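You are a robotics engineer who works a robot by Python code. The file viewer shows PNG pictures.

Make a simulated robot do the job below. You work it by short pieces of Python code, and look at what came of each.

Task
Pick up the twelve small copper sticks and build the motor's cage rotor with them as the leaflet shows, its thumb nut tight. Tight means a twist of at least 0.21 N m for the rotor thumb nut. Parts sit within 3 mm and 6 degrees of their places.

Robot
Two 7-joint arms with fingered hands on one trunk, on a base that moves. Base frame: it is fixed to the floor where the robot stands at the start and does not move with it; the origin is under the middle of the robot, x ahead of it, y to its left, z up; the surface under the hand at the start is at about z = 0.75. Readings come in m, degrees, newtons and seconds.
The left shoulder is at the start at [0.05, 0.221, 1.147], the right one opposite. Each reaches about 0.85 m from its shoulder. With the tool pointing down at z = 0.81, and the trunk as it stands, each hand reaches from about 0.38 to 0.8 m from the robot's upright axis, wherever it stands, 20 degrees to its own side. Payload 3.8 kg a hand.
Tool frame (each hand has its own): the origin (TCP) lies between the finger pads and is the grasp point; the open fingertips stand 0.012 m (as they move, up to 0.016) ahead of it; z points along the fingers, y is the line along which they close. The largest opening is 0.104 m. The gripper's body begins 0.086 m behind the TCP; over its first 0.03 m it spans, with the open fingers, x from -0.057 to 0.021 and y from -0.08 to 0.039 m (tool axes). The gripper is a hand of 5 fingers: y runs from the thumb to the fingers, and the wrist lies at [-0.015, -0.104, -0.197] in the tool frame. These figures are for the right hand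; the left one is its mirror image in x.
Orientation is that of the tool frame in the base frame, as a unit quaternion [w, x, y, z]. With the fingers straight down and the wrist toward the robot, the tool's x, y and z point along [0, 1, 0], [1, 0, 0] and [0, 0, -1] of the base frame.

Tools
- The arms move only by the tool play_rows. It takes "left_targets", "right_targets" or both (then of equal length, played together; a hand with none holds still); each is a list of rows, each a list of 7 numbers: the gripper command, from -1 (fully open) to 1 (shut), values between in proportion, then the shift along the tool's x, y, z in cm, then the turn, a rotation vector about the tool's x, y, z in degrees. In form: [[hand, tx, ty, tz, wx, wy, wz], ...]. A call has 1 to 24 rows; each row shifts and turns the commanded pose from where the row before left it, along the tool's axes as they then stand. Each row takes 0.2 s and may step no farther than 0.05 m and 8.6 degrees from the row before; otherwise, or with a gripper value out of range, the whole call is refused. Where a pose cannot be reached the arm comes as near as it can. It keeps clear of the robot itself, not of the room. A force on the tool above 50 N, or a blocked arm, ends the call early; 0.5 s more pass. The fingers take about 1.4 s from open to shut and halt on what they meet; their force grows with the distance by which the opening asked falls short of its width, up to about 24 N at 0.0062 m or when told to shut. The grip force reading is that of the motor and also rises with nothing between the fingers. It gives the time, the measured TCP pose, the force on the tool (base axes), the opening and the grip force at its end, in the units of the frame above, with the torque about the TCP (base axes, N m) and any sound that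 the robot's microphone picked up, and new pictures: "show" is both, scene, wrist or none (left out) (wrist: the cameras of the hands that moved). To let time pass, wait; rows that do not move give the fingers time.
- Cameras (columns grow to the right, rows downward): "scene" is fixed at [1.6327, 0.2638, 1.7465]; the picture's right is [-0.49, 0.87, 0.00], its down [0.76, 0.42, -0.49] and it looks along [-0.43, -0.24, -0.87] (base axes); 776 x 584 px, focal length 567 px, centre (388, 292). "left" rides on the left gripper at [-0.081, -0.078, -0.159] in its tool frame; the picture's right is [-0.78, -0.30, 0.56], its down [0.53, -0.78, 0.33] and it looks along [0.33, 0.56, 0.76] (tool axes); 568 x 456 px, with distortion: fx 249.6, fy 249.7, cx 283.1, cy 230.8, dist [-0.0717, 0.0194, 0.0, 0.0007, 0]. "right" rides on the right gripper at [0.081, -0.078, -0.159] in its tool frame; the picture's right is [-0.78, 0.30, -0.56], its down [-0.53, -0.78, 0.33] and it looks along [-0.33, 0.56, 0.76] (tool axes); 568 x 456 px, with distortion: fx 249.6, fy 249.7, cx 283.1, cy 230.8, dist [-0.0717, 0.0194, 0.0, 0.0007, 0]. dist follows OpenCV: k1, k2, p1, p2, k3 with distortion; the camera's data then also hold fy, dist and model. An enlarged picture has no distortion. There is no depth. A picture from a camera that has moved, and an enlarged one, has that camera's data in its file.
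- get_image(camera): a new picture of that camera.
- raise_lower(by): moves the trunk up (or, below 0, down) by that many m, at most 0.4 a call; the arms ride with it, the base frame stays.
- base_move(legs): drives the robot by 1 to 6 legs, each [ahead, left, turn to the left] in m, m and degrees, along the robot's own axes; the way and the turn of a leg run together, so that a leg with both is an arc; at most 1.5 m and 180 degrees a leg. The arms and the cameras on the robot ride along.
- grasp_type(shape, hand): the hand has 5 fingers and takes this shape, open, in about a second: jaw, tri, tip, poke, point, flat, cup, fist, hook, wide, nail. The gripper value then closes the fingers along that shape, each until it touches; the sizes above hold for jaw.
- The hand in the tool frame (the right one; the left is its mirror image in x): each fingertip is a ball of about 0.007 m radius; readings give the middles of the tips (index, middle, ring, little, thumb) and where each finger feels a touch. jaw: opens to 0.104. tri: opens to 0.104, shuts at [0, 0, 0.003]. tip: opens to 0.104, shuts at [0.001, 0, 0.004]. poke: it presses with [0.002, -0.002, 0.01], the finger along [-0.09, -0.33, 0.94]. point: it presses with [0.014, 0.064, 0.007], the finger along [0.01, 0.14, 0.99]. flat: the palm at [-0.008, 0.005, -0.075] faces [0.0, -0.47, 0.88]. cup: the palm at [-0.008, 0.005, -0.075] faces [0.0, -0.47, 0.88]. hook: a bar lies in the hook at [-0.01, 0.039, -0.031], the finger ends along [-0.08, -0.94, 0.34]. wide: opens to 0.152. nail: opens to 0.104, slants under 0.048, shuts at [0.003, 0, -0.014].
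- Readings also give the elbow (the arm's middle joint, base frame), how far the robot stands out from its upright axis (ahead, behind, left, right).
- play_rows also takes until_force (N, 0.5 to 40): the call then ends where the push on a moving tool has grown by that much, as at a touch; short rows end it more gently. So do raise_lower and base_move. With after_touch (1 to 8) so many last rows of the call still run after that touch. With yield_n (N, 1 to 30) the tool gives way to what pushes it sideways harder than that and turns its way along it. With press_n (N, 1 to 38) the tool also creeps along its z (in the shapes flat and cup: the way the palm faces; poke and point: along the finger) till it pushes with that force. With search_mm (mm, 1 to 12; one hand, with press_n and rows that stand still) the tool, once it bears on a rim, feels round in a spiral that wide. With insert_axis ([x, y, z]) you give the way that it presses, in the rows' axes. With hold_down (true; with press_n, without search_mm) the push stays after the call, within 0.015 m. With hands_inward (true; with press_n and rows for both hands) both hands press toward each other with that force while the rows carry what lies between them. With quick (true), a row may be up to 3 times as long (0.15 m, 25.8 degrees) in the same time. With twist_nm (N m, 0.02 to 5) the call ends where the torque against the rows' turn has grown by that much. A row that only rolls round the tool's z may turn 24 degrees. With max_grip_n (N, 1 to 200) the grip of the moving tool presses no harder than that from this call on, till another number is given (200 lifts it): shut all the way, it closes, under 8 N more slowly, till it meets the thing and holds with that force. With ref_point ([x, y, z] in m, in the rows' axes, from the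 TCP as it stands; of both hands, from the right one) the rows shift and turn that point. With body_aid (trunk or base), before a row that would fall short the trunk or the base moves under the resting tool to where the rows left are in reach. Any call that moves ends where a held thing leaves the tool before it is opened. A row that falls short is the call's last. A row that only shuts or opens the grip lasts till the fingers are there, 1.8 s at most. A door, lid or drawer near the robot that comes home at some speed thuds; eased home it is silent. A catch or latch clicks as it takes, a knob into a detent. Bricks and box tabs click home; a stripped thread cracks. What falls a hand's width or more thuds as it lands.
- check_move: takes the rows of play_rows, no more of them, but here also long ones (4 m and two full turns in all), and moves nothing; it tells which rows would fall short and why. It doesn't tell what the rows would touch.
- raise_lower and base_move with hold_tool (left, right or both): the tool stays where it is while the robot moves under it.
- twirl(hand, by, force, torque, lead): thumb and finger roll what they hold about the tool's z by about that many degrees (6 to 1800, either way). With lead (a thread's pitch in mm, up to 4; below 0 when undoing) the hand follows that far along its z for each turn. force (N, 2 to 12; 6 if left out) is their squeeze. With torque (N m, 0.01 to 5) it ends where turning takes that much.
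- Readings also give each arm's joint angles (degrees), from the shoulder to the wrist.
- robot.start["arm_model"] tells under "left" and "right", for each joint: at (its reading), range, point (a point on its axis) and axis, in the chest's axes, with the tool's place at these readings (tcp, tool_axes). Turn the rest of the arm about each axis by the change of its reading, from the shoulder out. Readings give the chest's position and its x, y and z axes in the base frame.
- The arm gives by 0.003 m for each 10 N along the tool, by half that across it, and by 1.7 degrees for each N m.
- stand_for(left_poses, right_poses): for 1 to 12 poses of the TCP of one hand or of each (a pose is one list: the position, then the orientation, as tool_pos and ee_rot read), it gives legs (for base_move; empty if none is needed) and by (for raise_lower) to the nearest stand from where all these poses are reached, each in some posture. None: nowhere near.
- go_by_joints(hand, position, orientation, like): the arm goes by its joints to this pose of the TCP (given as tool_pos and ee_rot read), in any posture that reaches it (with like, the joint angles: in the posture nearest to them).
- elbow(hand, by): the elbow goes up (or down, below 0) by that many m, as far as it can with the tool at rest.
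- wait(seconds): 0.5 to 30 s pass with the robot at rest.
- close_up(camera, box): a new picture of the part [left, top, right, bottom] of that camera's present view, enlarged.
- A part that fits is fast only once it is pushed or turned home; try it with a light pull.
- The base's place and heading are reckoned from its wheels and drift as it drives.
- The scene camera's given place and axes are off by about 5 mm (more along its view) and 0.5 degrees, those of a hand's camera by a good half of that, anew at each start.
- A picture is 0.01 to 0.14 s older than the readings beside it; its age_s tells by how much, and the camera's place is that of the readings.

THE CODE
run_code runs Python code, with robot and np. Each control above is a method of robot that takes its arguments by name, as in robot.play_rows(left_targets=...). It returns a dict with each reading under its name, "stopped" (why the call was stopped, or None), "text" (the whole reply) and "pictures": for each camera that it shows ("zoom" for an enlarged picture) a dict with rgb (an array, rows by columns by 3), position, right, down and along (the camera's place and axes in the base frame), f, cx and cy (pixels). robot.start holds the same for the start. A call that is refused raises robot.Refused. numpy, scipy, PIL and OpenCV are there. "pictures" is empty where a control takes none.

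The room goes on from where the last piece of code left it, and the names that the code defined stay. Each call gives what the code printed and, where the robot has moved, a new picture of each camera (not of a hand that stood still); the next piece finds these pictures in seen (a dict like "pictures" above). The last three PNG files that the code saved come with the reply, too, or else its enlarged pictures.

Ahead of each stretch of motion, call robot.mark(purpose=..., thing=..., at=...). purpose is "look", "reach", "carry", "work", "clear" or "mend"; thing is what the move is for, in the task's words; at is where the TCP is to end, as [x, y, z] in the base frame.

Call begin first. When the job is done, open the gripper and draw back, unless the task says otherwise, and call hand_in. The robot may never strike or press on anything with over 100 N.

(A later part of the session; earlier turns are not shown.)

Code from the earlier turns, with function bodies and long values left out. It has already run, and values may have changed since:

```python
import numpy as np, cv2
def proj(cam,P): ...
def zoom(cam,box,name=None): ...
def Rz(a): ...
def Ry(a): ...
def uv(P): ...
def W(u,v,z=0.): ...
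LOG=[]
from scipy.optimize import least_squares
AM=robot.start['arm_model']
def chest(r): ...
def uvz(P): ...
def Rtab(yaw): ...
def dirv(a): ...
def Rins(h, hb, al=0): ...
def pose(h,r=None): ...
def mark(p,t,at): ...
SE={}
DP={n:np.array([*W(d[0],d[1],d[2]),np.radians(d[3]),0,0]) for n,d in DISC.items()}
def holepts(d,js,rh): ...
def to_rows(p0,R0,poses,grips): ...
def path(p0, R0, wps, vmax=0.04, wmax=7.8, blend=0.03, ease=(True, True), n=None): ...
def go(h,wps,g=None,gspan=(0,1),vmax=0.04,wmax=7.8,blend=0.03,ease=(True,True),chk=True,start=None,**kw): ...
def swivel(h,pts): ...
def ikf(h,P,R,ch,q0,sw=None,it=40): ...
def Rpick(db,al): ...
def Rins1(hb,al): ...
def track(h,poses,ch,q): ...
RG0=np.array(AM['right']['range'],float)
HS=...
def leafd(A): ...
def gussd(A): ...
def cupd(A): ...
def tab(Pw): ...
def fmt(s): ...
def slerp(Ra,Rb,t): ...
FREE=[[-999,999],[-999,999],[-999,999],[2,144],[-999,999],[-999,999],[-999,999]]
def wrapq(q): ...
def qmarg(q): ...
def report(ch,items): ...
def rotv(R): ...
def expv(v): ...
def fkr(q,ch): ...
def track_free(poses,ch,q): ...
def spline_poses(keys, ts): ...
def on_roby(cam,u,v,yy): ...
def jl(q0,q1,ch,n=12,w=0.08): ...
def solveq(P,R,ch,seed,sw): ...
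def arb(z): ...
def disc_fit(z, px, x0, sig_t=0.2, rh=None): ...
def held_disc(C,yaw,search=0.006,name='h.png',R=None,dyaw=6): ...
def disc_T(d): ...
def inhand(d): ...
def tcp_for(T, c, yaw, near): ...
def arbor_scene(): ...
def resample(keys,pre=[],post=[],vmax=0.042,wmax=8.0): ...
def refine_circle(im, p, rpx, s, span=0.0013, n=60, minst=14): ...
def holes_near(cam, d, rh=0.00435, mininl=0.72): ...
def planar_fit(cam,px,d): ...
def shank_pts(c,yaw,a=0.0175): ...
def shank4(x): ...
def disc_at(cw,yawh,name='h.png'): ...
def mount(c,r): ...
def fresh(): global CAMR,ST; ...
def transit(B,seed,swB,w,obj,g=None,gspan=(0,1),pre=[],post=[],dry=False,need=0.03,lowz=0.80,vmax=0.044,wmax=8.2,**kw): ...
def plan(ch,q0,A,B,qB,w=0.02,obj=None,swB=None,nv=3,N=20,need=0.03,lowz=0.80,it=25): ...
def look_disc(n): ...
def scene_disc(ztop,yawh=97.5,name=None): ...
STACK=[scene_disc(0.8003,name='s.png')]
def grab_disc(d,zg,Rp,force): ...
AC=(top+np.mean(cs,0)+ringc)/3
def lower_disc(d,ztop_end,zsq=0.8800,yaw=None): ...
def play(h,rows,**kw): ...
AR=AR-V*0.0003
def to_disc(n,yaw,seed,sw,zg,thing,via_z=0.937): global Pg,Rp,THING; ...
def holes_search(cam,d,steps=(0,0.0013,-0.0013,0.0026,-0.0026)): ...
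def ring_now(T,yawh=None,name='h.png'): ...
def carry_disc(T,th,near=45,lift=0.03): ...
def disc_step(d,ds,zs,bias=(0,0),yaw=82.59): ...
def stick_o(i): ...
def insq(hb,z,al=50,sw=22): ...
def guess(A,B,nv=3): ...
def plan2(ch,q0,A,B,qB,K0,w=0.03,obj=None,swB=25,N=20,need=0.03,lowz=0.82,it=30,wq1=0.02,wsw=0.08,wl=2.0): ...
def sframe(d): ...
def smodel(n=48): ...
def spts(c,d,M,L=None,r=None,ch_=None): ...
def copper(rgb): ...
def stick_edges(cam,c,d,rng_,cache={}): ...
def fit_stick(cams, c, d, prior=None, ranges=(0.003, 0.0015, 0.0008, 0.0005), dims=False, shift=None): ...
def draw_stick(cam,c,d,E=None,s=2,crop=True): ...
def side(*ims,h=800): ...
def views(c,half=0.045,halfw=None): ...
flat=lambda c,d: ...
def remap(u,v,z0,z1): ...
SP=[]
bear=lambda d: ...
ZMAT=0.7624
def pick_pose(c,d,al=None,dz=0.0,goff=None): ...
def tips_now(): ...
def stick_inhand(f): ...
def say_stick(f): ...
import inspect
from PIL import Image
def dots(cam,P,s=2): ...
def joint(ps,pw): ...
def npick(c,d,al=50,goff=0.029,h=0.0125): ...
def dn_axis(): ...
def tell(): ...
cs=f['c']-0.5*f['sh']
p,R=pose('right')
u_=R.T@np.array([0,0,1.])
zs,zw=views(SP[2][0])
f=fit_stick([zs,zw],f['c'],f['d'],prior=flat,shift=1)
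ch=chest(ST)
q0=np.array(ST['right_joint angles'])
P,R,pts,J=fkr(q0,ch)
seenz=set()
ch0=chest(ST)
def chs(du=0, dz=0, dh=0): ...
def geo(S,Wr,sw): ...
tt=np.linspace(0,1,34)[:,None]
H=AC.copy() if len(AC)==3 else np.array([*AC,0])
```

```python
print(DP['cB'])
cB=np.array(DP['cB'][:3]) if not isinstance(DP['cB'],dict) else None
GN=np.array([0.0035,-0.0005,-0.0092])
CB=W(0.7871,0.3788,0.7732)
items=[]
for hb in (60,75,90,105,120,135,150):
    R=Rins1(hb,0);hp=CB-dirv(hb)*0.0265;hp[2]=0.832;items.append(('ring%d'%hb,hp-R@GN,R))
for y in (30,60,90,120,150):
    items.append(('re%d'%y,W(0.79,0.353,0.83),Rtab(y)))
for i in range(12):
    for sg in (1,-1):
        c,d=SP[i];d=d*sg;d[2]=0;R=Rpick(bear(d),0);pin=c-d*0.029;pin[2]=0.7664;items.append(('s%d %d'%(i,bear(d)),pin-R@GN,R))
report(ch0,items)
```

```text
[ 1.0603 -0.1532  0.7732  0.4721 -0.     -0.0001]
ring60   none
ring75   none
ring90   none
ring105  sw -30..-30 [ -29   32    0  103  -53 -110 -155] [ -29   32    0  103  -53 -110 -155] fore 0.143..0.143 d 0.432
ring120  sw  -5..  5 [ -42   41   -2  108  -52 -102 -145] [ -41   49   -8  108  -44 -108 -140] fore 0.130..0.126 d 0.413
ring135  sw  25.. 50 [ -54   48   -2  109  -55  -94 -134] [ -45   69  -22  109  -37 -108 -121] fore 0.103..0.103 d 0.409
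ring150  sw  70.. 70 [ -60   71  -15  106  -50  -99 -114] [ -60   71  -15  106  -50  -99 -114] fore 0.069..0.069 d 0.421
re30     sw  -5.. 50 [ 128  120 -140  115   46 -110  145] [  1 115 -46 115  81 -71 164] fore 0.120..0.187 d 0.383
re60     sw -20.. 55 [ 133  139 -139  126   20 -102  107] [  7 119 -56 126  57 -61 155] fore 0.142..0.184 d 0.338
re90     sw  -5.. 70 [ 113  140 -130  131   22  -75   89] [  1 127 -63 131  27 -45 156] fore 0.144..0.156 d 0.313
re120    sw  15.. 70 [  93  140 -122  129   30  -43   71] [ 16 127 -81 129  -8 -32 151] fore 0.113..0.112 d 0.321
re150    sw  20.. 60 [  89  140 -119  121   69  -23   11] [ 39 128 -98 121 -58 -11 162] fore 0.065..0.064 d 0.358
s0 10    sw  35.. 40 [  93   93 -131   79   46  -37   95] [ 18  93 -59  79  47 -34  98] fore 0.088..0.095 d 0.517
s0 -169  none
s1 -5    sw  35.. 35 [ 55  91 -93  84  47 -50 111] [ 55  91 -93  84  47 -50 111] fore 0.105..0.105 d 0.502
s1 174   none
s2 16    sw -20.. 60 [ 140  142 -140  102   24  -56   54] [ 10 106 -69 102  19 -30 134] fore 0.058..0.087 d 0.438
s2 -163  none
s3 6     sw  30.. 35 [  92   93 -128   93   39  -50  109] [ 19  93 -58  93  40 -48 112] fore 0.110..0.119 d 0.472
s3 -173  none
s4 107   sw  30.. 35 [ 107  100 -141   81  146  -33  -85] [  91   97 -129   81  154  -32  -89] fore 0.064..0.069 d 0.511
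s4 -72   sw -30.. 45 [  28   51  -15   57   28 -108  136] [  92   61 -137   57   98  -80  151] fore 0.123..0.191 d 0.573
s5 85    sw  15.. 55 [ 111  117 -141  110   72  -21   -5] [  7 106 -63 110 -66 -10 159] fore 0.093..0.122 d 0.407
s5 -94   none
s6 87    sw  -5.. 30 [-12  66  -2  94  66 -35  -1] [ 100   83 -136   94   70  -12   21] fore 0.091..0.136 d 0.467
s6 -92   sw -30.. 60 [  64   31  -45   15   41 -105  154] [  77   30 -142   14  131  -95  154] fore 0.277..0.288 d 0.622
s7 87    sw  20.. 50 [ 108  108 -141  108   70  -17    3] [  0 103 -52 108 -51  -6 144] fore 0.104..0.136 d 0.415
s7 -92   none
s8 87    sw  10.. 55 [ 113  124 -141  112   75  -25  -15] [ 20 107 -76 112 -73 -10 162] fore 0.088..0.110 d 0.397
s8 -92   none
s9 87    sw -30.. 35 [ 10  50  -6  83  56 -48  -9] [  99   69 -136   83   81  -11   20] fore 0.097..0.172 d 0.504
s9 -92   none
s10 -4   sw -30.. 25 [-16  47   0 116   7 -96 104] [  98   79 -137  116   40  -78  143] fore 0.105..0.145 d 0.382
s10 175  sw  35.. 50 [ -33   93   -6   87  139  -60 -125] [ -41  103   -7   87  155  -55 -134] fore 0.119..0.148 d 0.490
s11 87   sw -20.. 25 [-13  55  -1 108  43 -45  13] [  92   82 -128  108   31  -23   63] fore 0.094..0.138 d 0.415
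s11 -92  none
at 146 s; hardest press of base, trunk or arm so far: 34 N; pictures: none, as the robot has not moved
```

```python
for r in LOG:
    if r.get('right_shape')=='tri': print(r['clock'],r['right_opening'],r['right_gripper_force'],np.array(r['right_fingertips'])[[0,1,4]].tolist())
for r in LOG[:8]: print(r['clock'],r['robot x, y, heading'],uv(np.array([*r['robot x, y, heading'][:2],0])),r['stopped'],r['stands out'])
z=zoom('scene',[0,0,330,248]);Image.fromarray(z['rgb']).save('a.png')
print(AM['left']['range'],AM['right']['range'])
```

```text
20.5 0.102 0.1 [[0.0088, 0.0584, 0.0029], [-0.009, 0.0594, 0.0034], [0.0002, -0.0588, 0.0017]]
24.5 0.0485 0.0 [[0.008, 0.0309, 0.0044], [-0.0093, 0.0325, 0.0032], [0.0008, -0.0269, 0.002]]
26.5 0.0497 0.0 [[0.0097, 0.0317, 0.0039], [-0.0092, 0.0315, 0.0043], [0.0004, -0.0325, 0.0023]]
29.8 0.014 24.3 [[0.0096, 0.0163, 0.0042], [-0.0088, 0.0162, 0.0033], [-0.0002, -0.0111, 0.0027]]
31.4 0.0068 24.0 [[0.008, 0.0107, 0.0032], [-0.0089, 0.0023, -0.0006], [-0.0025, -0.0076, 0.0003]]
33.0 0.0024 24.1 [[0.007, 0.0005, 0.001], [-0.0108, 0.0014, -0.0008], [-0.002, 0.0002, -0.0001]]
34.9 0.0429 0.0 [[0.0088, 0.0277, 0.0032], [-0.0085, 0.0287, 0.0037], [-0.0002, -0.0293, 0.0034]]
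38.6 0.0821 0.1 [[0.0093, 0.0486, 0.0039], [-0.0079, 0.0486, 0.0036], [0.0, -0.0494, 0.0024]]
42.9 0.0821 0.0 [[0.0093, 0.0486, 0.0039], [-0.0079, 0.0486, 0.0036], [0.0, -0.0494, 0.0024]]
44.0 0.0821 0.1 [[0.0093, 0.0486, 0.0039], [-0.0079, 0.0486, 0.0036], [0.0, -0.0494, 0.0024]]
48.1 0.0821 0.0 [[0.0093, 0.0486, 0.0039], [-0.0079, 0.0486, 0.0036], [0.0, -0.0494, 0.0024]]
52.5 0.0822 0.0 [[0.0093, 0.0486, 0.0039], [-0.0079, 0.0486, 0.0036], [0.0, -0.0494, 0.0024]]
53.9 0.0901 0.0 [[0.009, 0.0529, 0.0033], [-0.0084, 0.0521, 0.0044], [-0.0003, -0.0541, 0.0028]]
55.5 0.09 0.1 [[0.009, 0.0529, 0.0033], [-0.0084, 0.0523, 0.0043], [-0.0003, -0.0541, 0.0028]]
57.4 0.0635 14.1 [[0.0092, 0.0384, 0.0039], [-0.0087, 0.0392, 0.0041], [-0.0002, -0.0398, 0.0026]]
58.6 0.0631 13.9 [[0.0092, 0.0384, 0.0039], [-0.0087, 0.0392, 0.0041], [-0.0002, -0.0398, 0.0026]]
63.2 0.0627 13.6 [[0.0092, 0.0384, 0.0039], [-0.0089, 0.0377, 0.004], [0.0005, -0.0398, 0.0029]]
64.8 0.0604 13.9 [[0.0092, 0.0384, 0.0039], [-0.0088, 0.0388, 0.0038], [-0.0002, -0.0409, 0.0028]]
67.2 0.0609 14.1 [[0.0092, 0.0384, 0.0039], [-0.0078, 0.0385, 0.0043], [0.0008, -0.039, 0.0037]]
68.7 0.0895 0.1 [[0.0088, 0.0521, 0.0043], [-0.0078, 0.0523, 0.0043], [0.0001, -0.0527, 0.0024]]
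73.6 0.0918 0.0 [[0.0092, 0.0532, 0.0044], [-0.0075, 0.0537, 0.0044], [-0.0005, -0.0542, 0.0034]]
74.3 0.0918 0.0 [[0.0092, 0.0532, 0.0044], [-0.0075, 0.0537, 0.0044], [-0.0005, -0.0542, 0.0034]]
76.2 0.0633 17.7 [[0.0085, 0.0382, 0.0036], [-0.0083, 0.0383, 0.0034], [-0.0009, -0.0396, 0.0034]]
80.9 0.06 18.2 [[0.0085, 0.0382, 0.0036], [-0.0083, 0.0383, 0.0034], [0.0006, -0.0385, 0.0032]]
82.3 0.06 18.3 [[0.0085, 0.0382, 0.0036], [-0.0083, 0.0383, 0.0034], [0.0006, -0.0385, 0.0032]]
85.0 0.0596 18.5 [[0.0096, 0.0375, 0.0046], [-0.0083, 0.0383, 0.0034], [-0.0001, -0.0402, 0.0026]]
86.5 0.0893 0.2 [[0.0099, 0.0523, 0.0046], [-0.0085, 0.0524, 0.0044], [0.0, -0.0531, 0.0032]]
91.0 0.0915 0.1 [[0.0093, 0.0528, 0.0046], [-0.0095, 0.0526, 0.0038], [0.0003, -0.0533, 0.0024]]
92.2 0.0915 0.1 [[0.0093, 0.0528, 0.0046], [-0.0095, 0.0526, 0.0038], [0.0003, -0.0533, 0.0024]]
93.7 0.0629 18.1 [[0.0085, 0.0389, 0.0038], [-0.0091, 0.0403, 0.0045], [0.0001, -0.0387, 0.0032]]
97.8 0.0605 17.9 [[0.0096, 0.0384, 0.0035], [-0.009, 0.0393, 0.0038], [0.0001, -0.0387, 0.0032]]
99.5 0.0605 18.1 [[0.0096, 0.0384, 0.0035], [-0.009, 0.0393, 0.0038], [0.0007, -0.039, 0.0026]]
100.9 0.0605 17.8 [[0.0096, 0.0384, 0.0035], [-0.009, 0.0393, 0.0038], [0.0002, -0.0389, 0.0033]]
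103.9 0.0384 18.2 [[0.0081, 0.0256, 0.0026], [-0.0094, 0.0236, 0.0019], [-0.0007, -0.0172, 0.0012]]
105.6 0.0596 0.0 [[0.0086, 0.038, 0.004], [-0.0096, 0.0384, 0.004], [-0.0002, -0.0374, 0.0029]]
110.7 0.0916 0.0 [[0.0087, 0.0537, 0.0039], [-0.0092, 0.0539, 0.0034], [0.0005, -0.0541, 0.0027]]
111.9 0.0916 0.1 [[0.0087, 0.0537, 0.0039], [-0.0092, 0.0539, 0.0034], [0.0005, -0.0541, 0.0027]]
113.4 0.0655 14.7 [[0.0088, 0.0387, 0.0041], [-0.0074, 0.0395, 0.0048], [-0.0002, -0.0425, 0.0032]]
118.6 0.0611 16.4 [[0.0085, 0.0383, 0.0041], [-0.0089, 0.0381, 0.0041], [-0.0017, -0.0401, 0.0034]]
120.0 0.0611 15.7 [[0.0085, 0.0383, 0.0041], [-0.0089, 0.0381, 0.0041], [-0.0017, -0.0401, 0.0034]]
121.5 0.0272 16.0 [[0.0078, 0.0141, 0.0017], [-0.0092, 0.0134, 0.0012], [0.0019, -0.0114, -0.0007]]
124.7 0.0471 0.1 [[0.0087, 0.0294, 0.0031], [-0.0086, 0.0309, 0.0043], [0.0001, -0.0305, 0.0031]]
126.0 0.0676 0.0 [[0.0089, 0.0408, 0.0044], [-0.0087, 0.04, 0.0039], [0.0003, -0.0417, 0.0028]]
0.0 [-0.0014, -0.0023, 0.1] [-0.2848  0.3477] None [0.577, 0.316, 0.536, 0.531]
10.3 [0.7566, -1.0454, 65.0] [ 0.6389 -0.5519] None [0.577, 0.391, 0.536, 0.531]
12.1 [0.7563, -1.0454, 65.0] [ 0.6386 -0.552 ] None [0.577, 0.391, 0.507, 0.533]
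19.6 [1.1322, -0.8074, 119.9] [ 0.9688 -0.2538] stopped in leg 1: the robot was blocked (the scanner: something stands in the base's way); the commanded pose is now the measured one [0.577, 0.391, 0.506, 0.533]
20.5 [1.1322, -0.8074, 119.9] [ 0.9688 -0.2538] None [0.577, 0.391, 0.506, 0.532]
24.5 [1.1322, -0.8074, 119.9] [ 0.9688 -0.2538] None [0.577, 0.391, 0.506, 0.798]
26.5 [1.1322, -0.8074, 119.9] [ 0.9688 -0.2538] None [0.577, 0.391, 0.506, 0.795]
29.8 [1.1322, -0.8074, 119.9] [ 0.9688 -0.2538] None [0.577, 0.391, 0.506, 0.795]
[[-66.0, 170.0], [-23.0, 147.0], [-147.0, 147.0], [2.0, 144.0], [-164.0, 164.0], [-115.0, 115.0], [-172.0, 172.0]] [[-66.0, 170.0], [-23.0, 147.0], [-147.0, 147.0], [2.0, 144.0], [-164.0, 164.0], [-115.0, 115.0], [-172.0, 172.0]]
at 146 s; hardest press of base, trunk or arm so far: 34 N; pictures: a.png
```

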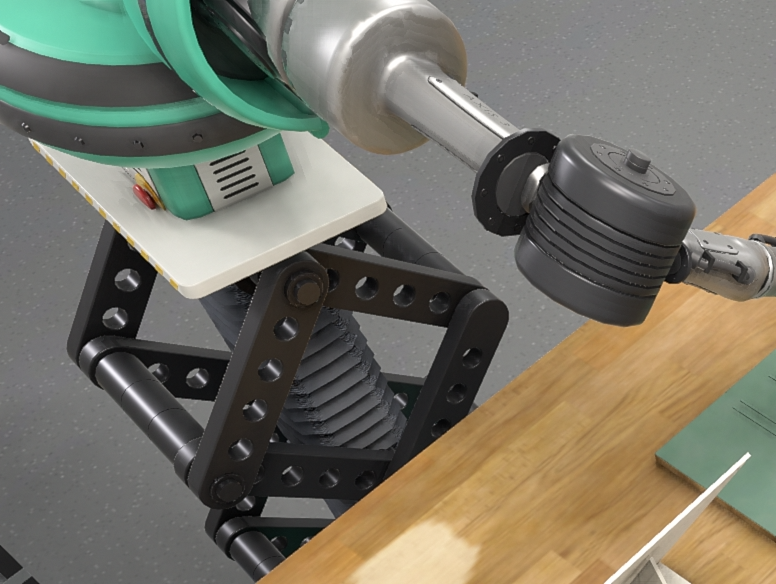

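```python
GN=np.array([0.0035,-0.0005,-0.0102])
def hole(j): 
    P=holepts(STACK[-1],[j],0.0265)[0];return P
print([uvz(hole(j)).round(4).tolist() for j in (0,3,6,9)],AR,AC)
def inspose(j,hb,al,depth=0.008,L=0.065):
    R=Rins('right',hb,al);P=hole(j)+np.array([0,0,L-depth]);return P-R@GN,R
def fclear(pts):
    F=tab(pts[3]+tt*(pts[5]-pts[3]));dd=leafd(F);return dd.min(),dd.argmin()/33
def fam2(P,R,ch,sws,seed=(60,100,-60,50,30,-90,90)):
    AM['right']['range']=FREE;out=[]
    try:
        q=np.array(seed,float)
        for sw in sws:
            q,e,pts=ikf('right',P,R,ch,q,sw,80);out.append((sw,wrapq(q),e,pts))
    finally: AM['right']['range']=RG0.tolist()
    return out
for du,dz in((0,0),(0,-0.04),(0.08,0),(0.08,-0.04)):
  c=chs(du,dz)
  for hb in (-25,-15,-5):
    P,R=inspose(3,hb,12)
    for sw,q,e,pts in fam2(P,R,c,[40,60,80,100,120])[1:]:
        print(du,dz,hb,sw,np.round(q).astype(int),'e%.3f'%e,'cl %.3f @%.2f'%fclear(pts),'d %.3f'%np.linalg.norm(pts[5]-pts[1]),uvz(pts[5]).round(3))
```

```text
[[1.2367, 0.6047, 0.851], [1.2137, 0.5752, 0.851], [1.2433, 0.5522, 0.851], [1.2663, 0.5817, 0.851]] [ 1.538  -0.0316  0.9252] [ 1.5406 -0.0334  0.8551]
0 0 -25 60 [132 104 172  29  56 -71  39] e0.000 cl 0.030 @0.52 d 0.615 [1.007 0.556 0.965]
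0 0 -25 80 [143  99 143  29  74 -67  41] e0.000 cl 0.034 @0.52 d 0.615 [1.007 0.556 0.965]
0 0 -25 100 [179  97  87  29  93 -62  42] e0.000 cl 0.034 @0.52 d 0.615 [1.007 0.556 0.965]
0 0 -25 120 [  33   81 -145   29  114  -58   40] e0.000 cl 0.032 @0.48 d 0.616 [1.007 0.557 0.965]
0 0 -15 60 [  91  108 -148   51   45  -69   50] e0.000 cl 0.036 @0.61 d 0.585 [1.014 0.521 0.965]
0 0 -15 80 [  71  100 -147   51   61  -63   55] e0.000 cl 0.042 @0.64 d 0.585 [1.014 0.521 0.965]
0 0 -15 100 [   9   94 -102   51   77  -55   58] e0.000 cl 0.044 @0.61 d 0.585 [1.014 0.521 0.965]
0 0 -15 120 [-75  99 -37  51  95 -47  59] e0.000 cl 0.041 @0.61 d 0.584 [1.014 0.521 0.965]
0 0 -5 60 [  80  114 -138   64   33  -66   56] e0.000 cl 0.025 @0.70 d 0.557 [1.026 0.487 0.965]
0 0 -5 80 [  58  106 -134   64   47  -60   65] e0.000 cl 0.031 @0.70 d 0.557 [1.026 0.487 0.965]
0 0 -5 100 [  14  100 -107   64   60  -52   72] e0.000 cl 0.034 @0.70 d 0.557 [1.026 0.487 0.965]
0 0 -5 120 [-50 101 -61  64  73 -42  78] e0.000 cl 0.032 @0.70 d 0.557 [1.026 0.487 0.965]
0 -0.04 -25 60 [  94  105 -148   41   55  -73   40] e0.000 cl 0.033 @0.52 d 0.602 [1.007 0.557 0.965]
0 -0.04 -25 80 [  75   99 -148   41   73  -67   43] e0.000 cl 0.038 @0.52 d 0.602 [1.007 0.557 0.965]
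0 -0.04 -25 100 [  22   93 -113   41   92  -61   44] e0.000 cl 0.040 @0.52 d 0.602 [1.008 0.557 0.965]
0 -0.04 -25 120 [-72  96 -38  41 111 -54  42] e0.000 cl 0.037 @0.48 d 0.602 [1.007 0.556 0.965]
0 -0.04 -15 60 [  76  112 -131   58   45  -70   48] e0.000 cl 0.033 @0.61 d 0.571 [1.014 0.521 0.965]
0 -0.04 -15 80 [  51  106 -125   58   61  -62   54] e0.000 cl 0.040 @0.61 d 0.571 [1.014 0.521 0.965]
0 -0.04 -15 100 [  11  102 -103   58   76  -54   58] e0.000 cl 0.042 @0.61 d 0.571 [1.014 0.521 0.965]
0 -0.04 -15 120 [-39 102 -71  58  93 -45  59] e0.000 cl 0.039 @0.61 d 0.571 [1.014 0.521 0.965]
0 -0.04 -5 60 [  71  119 -127   70   34  -65   54] e0.000 cl 0.021 @0.70 d 0.543 [1.026 0.487 0.965]
0 -0.04 -5 80 [  48  112 -122   70   47  -58   64] e0.000 cl 0.029 @0.70 d 0.543 [1.026 0.487 0.965]
0 -0.04 -5 100 [  14  107 -107   70   59  -50   72] e0.000 cl 0.032 @0.70 d 0.543 [1.026 0.487 0.965]
0 -0.04 -5 120 [-29 106 -81  70  71 -40  78] e0.000 cl 0.030 @0.67 d 0.543 [1.026 0.487 0.965]
0.08 0 -25 60 [142  97 162  36  59 -80  43] e0.000 cl 0.039 @0.52 d 0.608 [1.007 0.556 0.965]
0.08 0 -25 80 [  30   87 -105   36   78  -74   45] e0.000 cl 0.043 @0.52 d 0.608 [1.007 0.557 0.965]
0.08 0 -25 100 [  75   82 -169   36   97  -69   45] e0.000 cl 0.043 @0.52 d 0.608 [1.007 0.557 0.965]
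0.08 0 -25 120 [-104  105   -8   36  117  -63   43] e0.000 cl 0.039 @0.52 d 0.608 [1.007 0.557 0.965]
0.08 0 -15 60 [  79  101 -136   56   50  -77   51] e0.000 cl 0.041 @0.61 d 0.576 [1.014 0.521 0.965]
0.08 0 -15 80 [ 17  96 -92  56  67 -69  56] e0.000 cl 0.046 @0.64 d 0.576 [1.014 0.521 0.965]
0.08 0 -15 100 [-49 101 -45  56  84 -61  58] e0.000 cl 0.047 @0.64 d 0.576 [1.014 0.521 0.965]
0.08 0 -15 120 [-74 108 -37  56 102 -52  58] e0.000 cl 0.042 @0.61 d 0.576 [1.014 0.521 0.965]
0.08 0 -5 60 [  68  107 -126   69   40  -74   57] e0.000 cl 0.030 @0.70 d 0.546 [1.026 0.487 0.965]
0.08 0 -5 80 [  25  102 -100   69   54  -66   65] e0.000 cl 0.035 @0.73 d 0.546 [1.026 0.487 0.965]
0.08 0 -5 100 [-28 104 -64  69  68 -57  71] e0.000 cl 0.036 @0.73 d 0.546 [1.026 0.487 0.965]
0.08 0 -5 120 [-62 111 -49  69  83 -46  74] e0.000 cl 0.032 @0.70 d 0.546 [1.026 0.487 0.965]
0.08 -0.04 -25 60 [  75   99 -129   46   59  -81   43] e0.000 cl 0.040 @0.52 d 0.593 [1.007 0.557 0.965]
0.08 -0.04 -25 80 [ 14  96 -86  46  77 -74  46] e0.000 cl 0.046 @0.52 d 0.593 [1.007 0.556 0.965]
0.08 -0.04 -25 100 [-43 100 -48  46  96 -67  46] e0.000 cl 0.046 @0.52 d 0.593 [1.007 0.556 0.965]
0.08 -0.04 -25 120 [-69 106 -41  47 115 -60  44] e0.000 cl 0.042 @0.52 d 0.593 [1.007 0.556 0.965]
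0.08 -0.04 -15 60 [  61  107 -115   63   50  -77   50] e0.000 cl 0.038 @0.61 d 0.560 [1.014 0.521 0.965]
0.08 -0.04 -15 80 [ 20 104 -93  63  66 -69  55] e0.000 cl 0.045 @0.64 d 0.560 [1.014 0.521 0.965]
0.08 -0.04 -15 100 [-22 106 -69  63  83 -60  58] e0.000 cl 0.046 @0.64 d 0.560 [1.014 0.521 0.965]
0.08 -0.04 -15 120 [-53 111 -56  63 100 -50  58] e0.000 cl 0.041 @0.61 d 0.560 [1.014 0.521 0.965]
0.08 -0.04 -5 60 [  59  113 -114   74   40  -73   55] e0.000 cl 0.027 @0.70 d 0.530 [1.026 0.487 0.965]
0.08 -0.04 -5 80 [ 25 110 -98  74  54 -65  64] e0.000 cl 0.033 @0.70 d 0.530 [1.026 0.487 0.965]
0.08 -0.04 -5 100 [-13 110 -78  74  67 -55  70] e0.000 cl 0.034 @0.70 d 0.530 [1.026 0.487 0.965]
0.08 -0.04 -5 120 [-45 114 -64  74  81 -44  74] e0.000 cl 0.030 @0.70 d 0.530 [1.026 0.487 0.965]
at 146 s; hardest press of base, trunk or arm so far: 34 N; pictures: none, as the robot has not moved
```

```python
import time
HSN=np.vstack([HS,[[0.003,-0.0095,-0.015,0.008],[0.002,-0.036,-0.021,0.009],[0,-0.044,-0.055,0.013],[0.004,0.009,-0.014,0.008],[0.005,0.028,-0.017,0.009],[0.007,0.044,-0.038,0.01]]])
STN=np.array([[GN[0]+t,GN[1],GN[2],0.004] for t in (0.02,0.04,0.061)])
ACt=tab(np.array([AC[0],AC[1],0]))[0]
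FR=np.interp(np.linspace(0,1,34),[0,0.2,0.4,1],[0.06,0.045,0.03,0.025])
def arbd(A):
    r=np.hypot(A[:,0]-ACt[0],A[:,1]-ACt[1]);o=[np.hypot(np.maximum(r-a,0),np.maximum(A[:,2]-z,0)) for a,z in((0.067,0.785),(0.036,0.866),(0.007,0.906))]
    return np.min(o,0)
def clr2(P,R,pts,S):
    A=tab(P+S[:,:3]@R.T);r=S[:,3];F=tab(pts[3]+tt*(pts[5]-pts[3]))
    return dict(fore=(leafd(F)-FR).min(),leaf=(np.minimum(leafd(A),gussd(A))-r).min(),cup=min((cupd(A)-r).min(),(cupd(F)-FR).min()),arb=(arbd(A)-r).min(),low=(A[:,2]-r).min())
SH_=np.vstack([HSN,STN])
def plan3(ch,q0,A,B,K0,S,swB,qB=None,N=20,lowz=0.80,it=25,wsw=0.08,wl=2.0,nf=0.025,wq1=0.02):
    nv=len(K0);ts=np.arange(1,N+1)/N
    def keys(x): return [A]+[(P+x[6*i:6*i+3]*0.05,expv(x[6*i+3:6*i+6]*0.15)@R) for i,(P,R) in enumerate(K0)]+[B]
    def res(x):
        ps=spline_poses(keys(x),ts);o=track_free(ps,ch,q0);e=[];pp=A;qq=np.array(q0);vs=[]
        for k,((P,R),(q,er,pts)) in enumerate(zip(ps,o)):
            c=clr2(P,R,pts,S);m=qmarg(q);m[3]=min(144-q[3],q[3]-28);mid=1<k<N-2
            e+=[np.maximum(10-m,0)*0.5,[er*300,max(nf-c['fore'],0)*300,max(0.03-c['leaf'],0)*300,max(0.035-c['cup'],0)*300,max(0.015-c['arb'],0)*300*mid,max(lowz-c['low'],0)*150*mid]]
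            v=np.concatenate([(P-pp[0])/0.045*wl,np.degrees(rotv(R@pp[1].T))/9*wl*0.7,(q-qq)/15]);vs.append(v);pp=(P,R);qq=q
        vs=np.array(vs);e+=[vs.ravel()*0.55,np.diff(vs,axis=0).ravel()*1.2,[(swivel('right',o[-1][2])-swB)*wsw,0 if qB is None else (o[-1][0][0]-qB)*wq1]]
        return np.concatenate(e)
    s=least_squares(res,np.zeros(6*nv),jac='2-point',max_nfev=it,x_scale=1.0,ftol=2e-3)
    return keys(s.x),s.cost
def sim2(ps,ch,q,S,verbose=False):
    o=track('right',ps,ch,q);C=[clr2(P,R,x[2],S) for (P,R),x in zip(ps,o)];Q=np.array([x[0] for x in o]);m=np.minimum(Q-RG0[:,0],RG0[:,1]-Q).min(0)
    if verbose:
        for (P,R),x,c in zip(ps,o,C): print('  ',uvz(P).round(3),np.round(x[0]).astype(int),'sw%4.0f'%swivel('right',x[2]),' '.join('%s %.3f'%kv for kv in c.items()))
    s=dict(q=Q[-1],Q=Q,err=max(x[1] for x in o),marg=m,sw=swivel('right',o[-1][2]),dq=np.abs(np.diff(np.vstack([q,Q]),axis=0)).max(),**{k:min(c[k] for c in C) for k in C[0]})
    return s
def fmt2(s): return fmt(s)+' arb%.3f low%.3f'%(s['arb'],s['low'])
GOFF=0.0295;LST=0.036+GOFF
def endpick(c,d,h=0.0,pitch=0):
    # d: from the pinched end to the far end; the stick lies along the tool's +x
    d=np.array([d[0],d[1],0]);d/=np.linalg.norm(d);R=Rpick(bear(d)+180,pitch);pin=c-d*GOFF;pin=np.array([pin[0],pin[1],ZMAT+0.004+h]);return pin-R@GN,R
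def pivot(P,R,bs=(8,16,24,32,40),rise=0.00012):
    tip=P+R@(GN+[LST,0,0]);out=[]
    for b in bs:
        Rn=R@Ry(-b) if (R@Ry(-b))[2,0]<R[2,0] else R@Ry(b)
        out.append((tip+[0,0,rise*b]-Rn@(GN+[LST,0,0]),Rn))
    return out
def hbfor(j,vw=0.53,al=12):
    hs=np.arange(-35,5,0.5);return hs[np.argmin([abs(uv(P+R@np.array([-0.015,-0.104,-0.197]))[1]-vw) for P,R in (inspose(j,h,al) for h in hs)])]
print([hbfor(j) for j in range(12)])
c,d=SP[2];Pp,Rp=endpick(c,-d)
A=pose('right');ps,_=path(*A,[(Pp+[0,0,0.03],Rp),(Pp,Rp)],0.04,7.8,0.01);s=sim2(ps,ch0,q0,HSN);print(fmt2(s))
pv=pivot(Pp,Rp);s2=sim2(pv,ch0,s['q'],SH_,True)
B=inspose(3,hbfor(3),12,depth=-0.06);t0=time.time()
K0=[(W(0.86,0.54,0.92),slerp(pv[-1][1],B[1],0.4)),(W(1.0,0.58,0.97),slerp(pv[-1][1],B[1],0.7)),(W(1.12,0.58,0.98),slerp(pv[-1][1],B[1],0.9))]
k,cost=plan3(ch0,s2['q'],pv[-1],B,K0,SH_,85,qB=40);print(cost,time.time()-t0)
ps,_=path(*pv[-1],resample(k)+[inspose(3,hbfor(3),12)],0.044,8.2,0.015);s3=sim2(ps,ch0,s2['q'],SH_,True);print(fmt2(s3))
```

```text
[np.float64(-9.0), np.float64(-10.5), np.float64(-13.5), np.float64(-17.5), np.float64(-21.0), np.float64(-23.5), np.float64(-24.0), np.float64(-22.5), np.float64(-19.5), np.float64(-15.5), np.float64(-12.0), np.float64(-9.5)]
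q[ 29 109 -91 100   9 -25 138] sw  63 err0.000 marg 30(j6) dq 13 fore0.037 leaf0.019 cup0.097 arb0.330 low0.762
   [0.805 0.464 0.767] [ 21 109 -81 103  23 -32 124] sw  62 fore 0.063 leaf 0.046 cup 0.100 arb 0.337 low 0.764
   [0.805 0.464 0.778] [ 17 109 -73 104  33 -41 112] sw  59 fore 0.087 leaf 0.074 cup 0.099 arb 0.346 low 0.766
   [0.803 0.463 0.788] [ 15 108 -68 104  38 -51 102] sw  54 fore 0.108 leaf 0.101 cup 0.098 arb 0.358 low 0.767
   [0.8   0.462 0.798] [ 14 105 -62 104  41 -62  94] sw  49 fore 0.123 leaf 0.122 cup 0.098 arb 0.372 low 0.769
   [0.795 0.461 0.808] [ 13 101 -58 102  41 -73  87] sw  43 fore 0.131 leaf 0.143 cup 0.097 arb 0.386 low 0.770
4.94788794319044 4.201957702636719
   [0.81  0.467 0.817] [ 13 102 -58 102  43 -73  86] sw  44 fore 0.130 leaf 0.135 cup 0.096 arb 0.375 low 0.778
   [0.838 0.477 0.835] [ 13 105 -59 101  47 -74  83] sw  47 fore 0.126 leaf 0.119 cup 0.096 arb 0.354 low 0.792
   [0.871 0.489 0.856] [ 12 108 -61 100  51 -75  81] sw  51 fore 0.119 leaf 0.101 cup 0.098 arb 0.326 low 0.809
   [0.905 0.501 0.876] [ 12 111 -63  98  55 -74  78] sw  56 fore 0.108 leaf 0.083 cup 0.104 arb 0.297 low 0.826
   [0.94  0.511 0.894] [ 11 114 -66  96  58 -73  75] sw  60 fore 0.094 leaf 0.065 cup 0.113 arb 0.269 low 0.842
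   [0.976 0.521 0.912] [ 11 116 -69  94  61 -71  72] sw  65 fore 0.078 leaf 0.047 cup 0.128 arb 0.242 low 0.857
   [1.012 0.53  0.927] [ 10 117 -73  91  64 -69  70] sw  69 fore 0.063 leaf 0.038 cup 0.139 arb 0.208 low 0.871
   [1.05  0.539 0.941] [ 10 118 -77  88  66 -66  67] sw  74 fore 0.054 leaf 0.032 cup 0.141 arb 0.176 low 0.883
   [1.088 0.547 0.952] [ 10 117 -81  84  69 -64  64] sw  78 fore 0.054 leaf 0.034 cup 0.150 arb 0.146 low 0.893
   [1.127 0.555 0.961] [  9 116 -86  78  71 -62  61] sw  83 fore 0.063 leaf 0.047 cup 0.160 arb 0.113 low 0.901
   [1.167 0.562 0.969] [  8 112 -91  72  74 -60  58] sw  88 fore 0.068 leaf 0.061 cup 0.173 arb 0.076 low 0.906
   [1.207 0.569 0.975] [  8 108 -96  63  77 -58  55] sw  94 fore 0.069 leaf 0.074 cup 0.190 arb 0.048 low 0.911
   [1.224 0.572 0.954] [   7  101 -100   56   80  -57   54] sw  98 fore 0.050 leaf 0.080 cup 0.196 arb 0.023 low 0.887
   [1.224 0.572 0.924] [   7   95 -101   50   81  -57   55] sw  99 fore 0.027 leaf 0.085 cup 0.195 arb -0.001 low 0.856
   [1.224 0.572 0.909] [   7   92 -101   47   82  -57   55] sw 100 fore 0.016 leaf 0.089 cup 0.195 arb -0.001 low 0.842
q[   7   92 -101   47   82  -57   55] sw 100 err0.000 marg 29(j2) dq  8 fore0.016 leaf0.032 cup0.096 arb-0.001 low0.778
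at 146 s; hardest press of base, trunk or arm so far: 34 N; pictures: none, as the robot has not moved
```

```python
GN=np.array([0.0038,-0.0005,-0.0102]);GO=0.654
c,d=SP[2];cr=c+np.array([0.0,0.0005,0]);Pp,Rp=endpick(cr,-d,h=0.003)
mark('mend','copper stick 1: upright nail grip at its end',Pp)
go('right',[(Pp+[0,0,0.022],Rp),(Pp,Rp)],g=GO,gspan=(0,0.4),vmax=0.03,wmax=7.5,blend=0.008);tell()
def look_stick(c,d,prior=flat,half=0.05):
    zs,zw=views(c,half);cams=[zs]+([zw] if zw is not None else [])
    f=fit_stick(cams,c,d,prior=prior,shift=1 if zw is not None else None)
    cc,dd=stick_inhand(f)
    if dd[0]<0: dd=-dd
    f['top']=cc-dd*0.036;f['dt']=dd;f['cams']=cams
    print('  stick n',f['n'],'med %.3f'%f['med'],'sh',(f['sh']*1000).round(1),'end in tool',(f['top']*1000).round(1),'alpha %.1f skew %.1f'%(np.degrees(np.arctan2(dd[2],dd[0])),np.degrees(np.arcsin(dd[1]))))
    ims=[draw_stick(cm,f['c']-(f['sh'] if k==1 else 0),f['d'],s=1) for k,cm in enumerate(cams)]
    Image.fromarray(side(*ims) if len(ims)>1 else ims[0]).save('a.png')
    return f
f=look_stick(*SP[2])
```

```text
track [-2.4008 -1.5257  0.1482] [-0.0715  0.2001  0.3098]
 t 148.3 None F [-0.2, 0.1, 0.2] None op 0.0176 gf 0.0 tips [[0.0033, 0.0157, -0.0138], [0.0023, -0.0166, -0.0149]] [array([0.7947, 0.4769, 0.7731]), array([0.8052, 0.4463, 0.7743])] touch None
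  stick n [0, 133] med 0.032 sh [ 0.  0. -0.] end in tool [-4.2 -0.2 -7.7] alpha 0.2 skew 0.1
at 148 s; hardest press of base, trunk or arm so far: 34 N; pictures: scene, right
```

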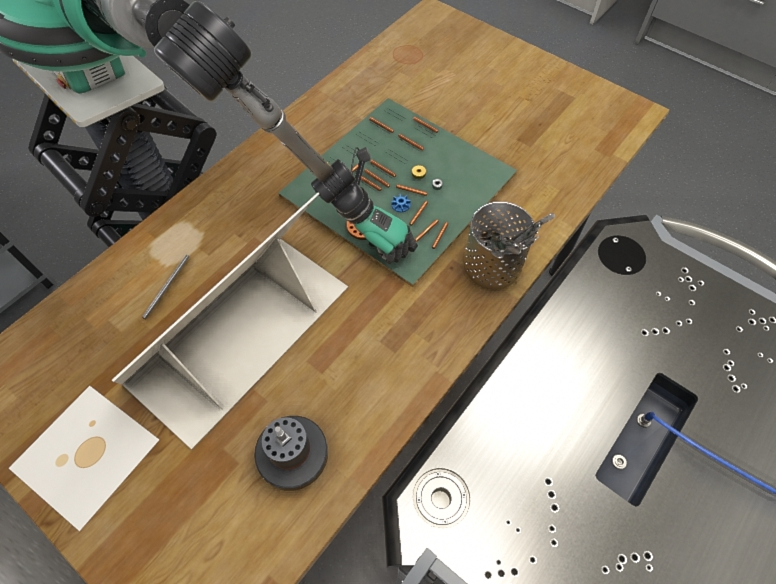

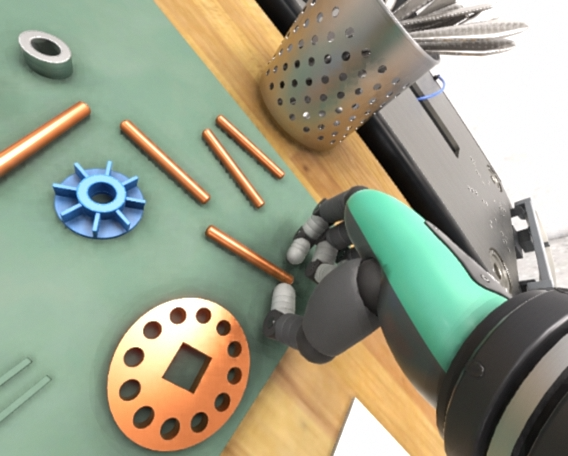

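View /tmp/a.png

```text
The path /tmp/a.png does not exist. Please provide a valid path.
```

```python
print(uvz(f['c']),uvz(pose('right')[0]),uvz(Pp),ST['right_joint angles'])
zw=f['cams'][1];p,R=pose('right');img=draw_stick(zw,f['c']-f['sh'],f['d'],f['E'][1],s=2)
for q in proj(zw,np.vstack([tips_now(),p+R@GN])): cv2.circle(img,(int((q[0]+.5)*2),int((q[1]+.5)*2)),3,(255,0,0),-1)
Image.fromarray(img).save('b.png')
```

```text
[0.7721 0.4534 0.7671] [0.8024 0.4629 0.7593] [0.8048 0.4644 0.7592] [29.4, 109.3, -90.7, 100.5, 10.1, -24.6, 137.3]
at 148 s; hardest press of base, trunk or arm so far: 34 N; pictures: b.png
```

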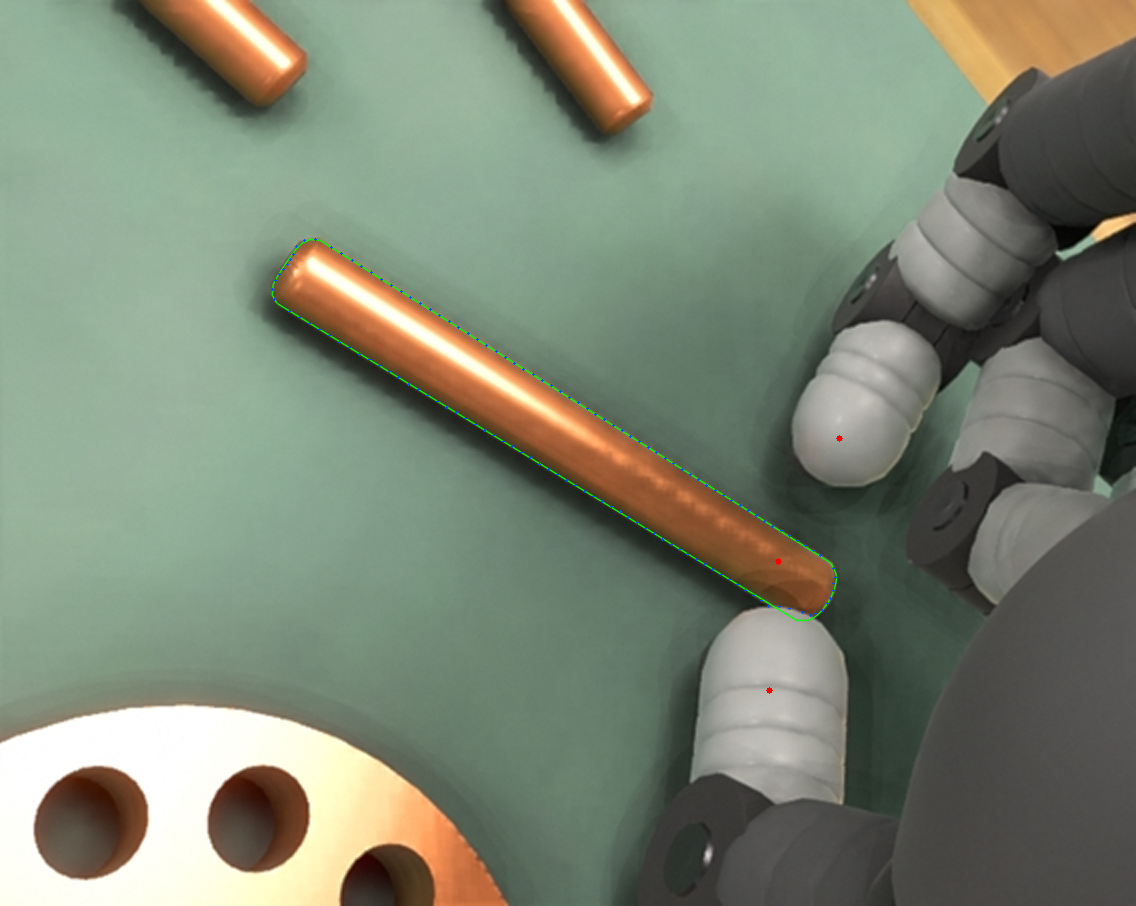

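```python
dx=f['top'][0]-(GN[0]-0.0065)-0.0002;dy=f['top'][1]-GN[1]
play('right',[[GO,dx*100,dy*100,0,0,0,0]]+[[GO,0,0,0,0,0,0]]*5+[[1,0,0,0,0,0,0]]*4,press_n=3,max_grip_n=5);tell()
f=look_stick(f['c'],f['d'])
def show_w(f):
    zw=f['cams'][-1];img=draw_stick(zw,f['c']-f['sh'],f['d'],None,s=2);Image.fromarray(img).save('b.png')
show_w(f)
```

```text
track [0. 0. 0.] [0. 0. 0.]
 t 150.8 None F [1.0, 2.2, 2.4] [0.01, 1.22, 2.13] op 0.0051 gf 4.5 tips [[0.0036, 0.0079, -0.014], [0.0028, -0.0107, -0.016]] [array([0.7987, 0.4726, 0.7691]), array([0.805, 0.455, 0.771])] touch [[0.006, 0.0082, -0.0089], None, None, None, [0.0029, -0.005, -0.0136]]
  stick n [0, 122] med 0.027 sh [0. 0. 0.] end in tool [ -2.3  -0.7 -12.3] alpha 0.0 skew 0.7
at 151 s; hardest press of base, trunk or arm so far: 34 N; pictures: scene, right, b.png
```

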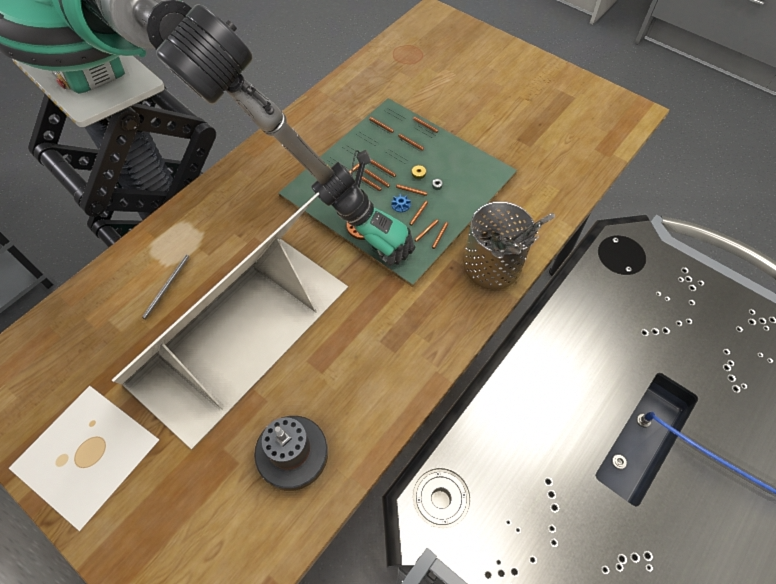

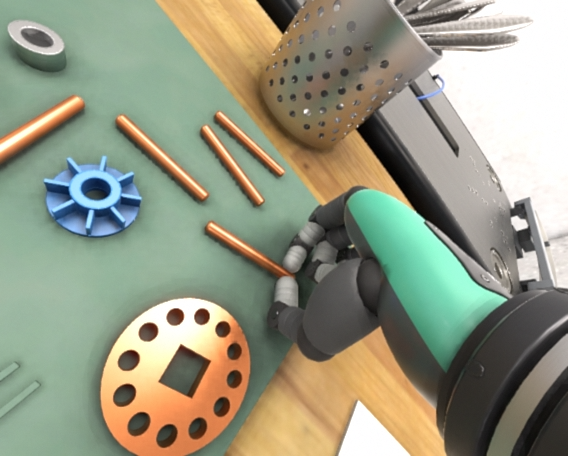

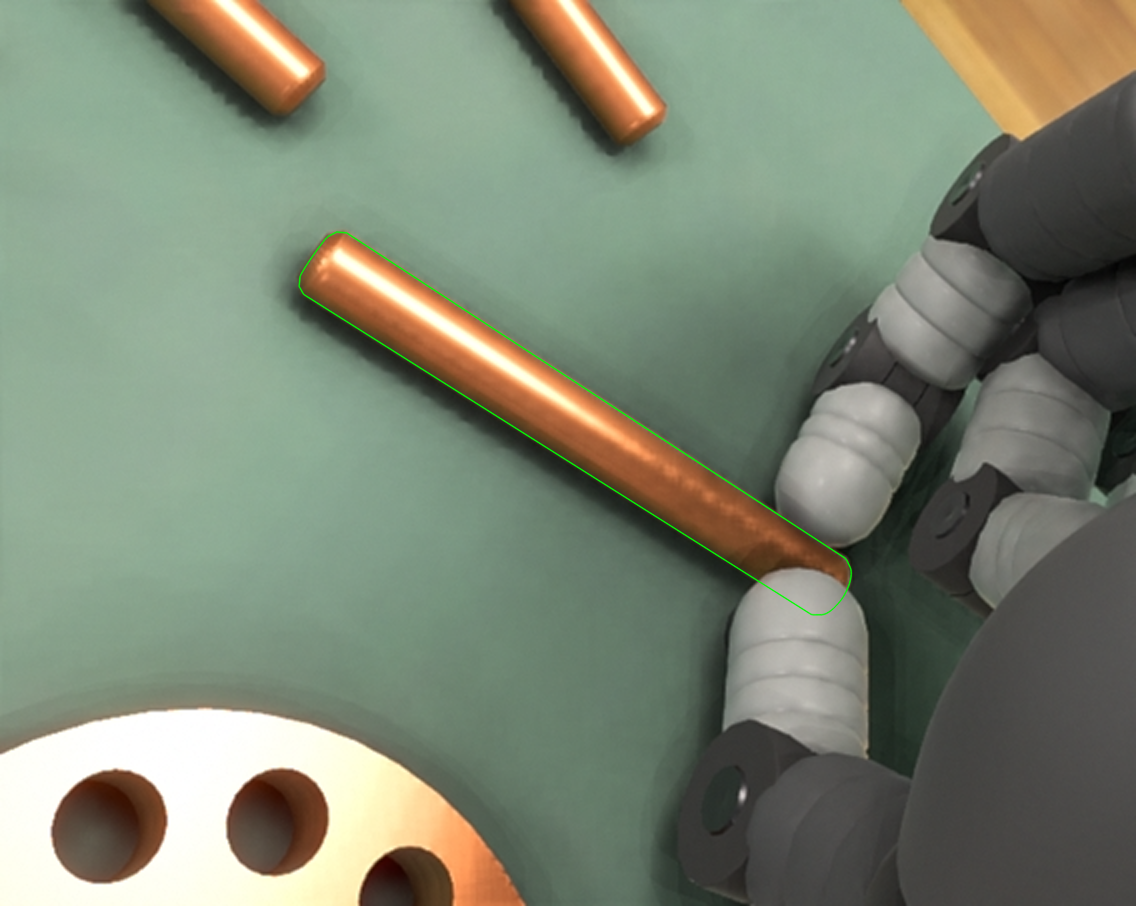

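```python
p,R=pose('right');pv=pivot(p,R,bs=(4,10,17,24,31,38,42),rise=0.00016)
mark('carry','copper stick 1',pv[-1][0])
play('right',to_rows(p,R,pv,[1]*len(pv)));tell()
def guess_stick(top=(-0.0025,-0.0007,-0.011),al=0):
    p,R=pose('right');d=R@np.array([np.cos(np.radians(al)),0,np.sin(np.radians(al))]);return p+R@np.array(top)+d*0.036,d
f=look_stick(*guess_stick(),prior=None);show_w(f)
print(uvz(f['c']+f['d']*0.036))
```

```text
track [ 0.2698 -1.1021 -0.8586] [-0.2296  0.1687 -0.0021]
 t 152.7 None F [-0.2, 0.1, 0.5] None op 0.0026 gf 5.4 tips [[0.0043, 0.0069, -0.0141], [0.0029, -0.0099, -0.0153]] [array([0.7802, 0.4645, 0.8176]), array([0.7854, 0.4485, 0.8194])] touch [[0.0033, 0.0026, -0.0099], None, None, None, [0.0019, -0.0047, -0.0122]]
  stick n [17, 121] med 0.036 sh [ 0.8 -1.  -0.2] end in tool [ -3.   -0.9 -11.9] alpha 6.5 skew -2.2
[0.7451 0.4414 0.7669]
at 153 s; hardest press of base, trunk or arm so far: 34 N; pictures: scene, right, b.png
```

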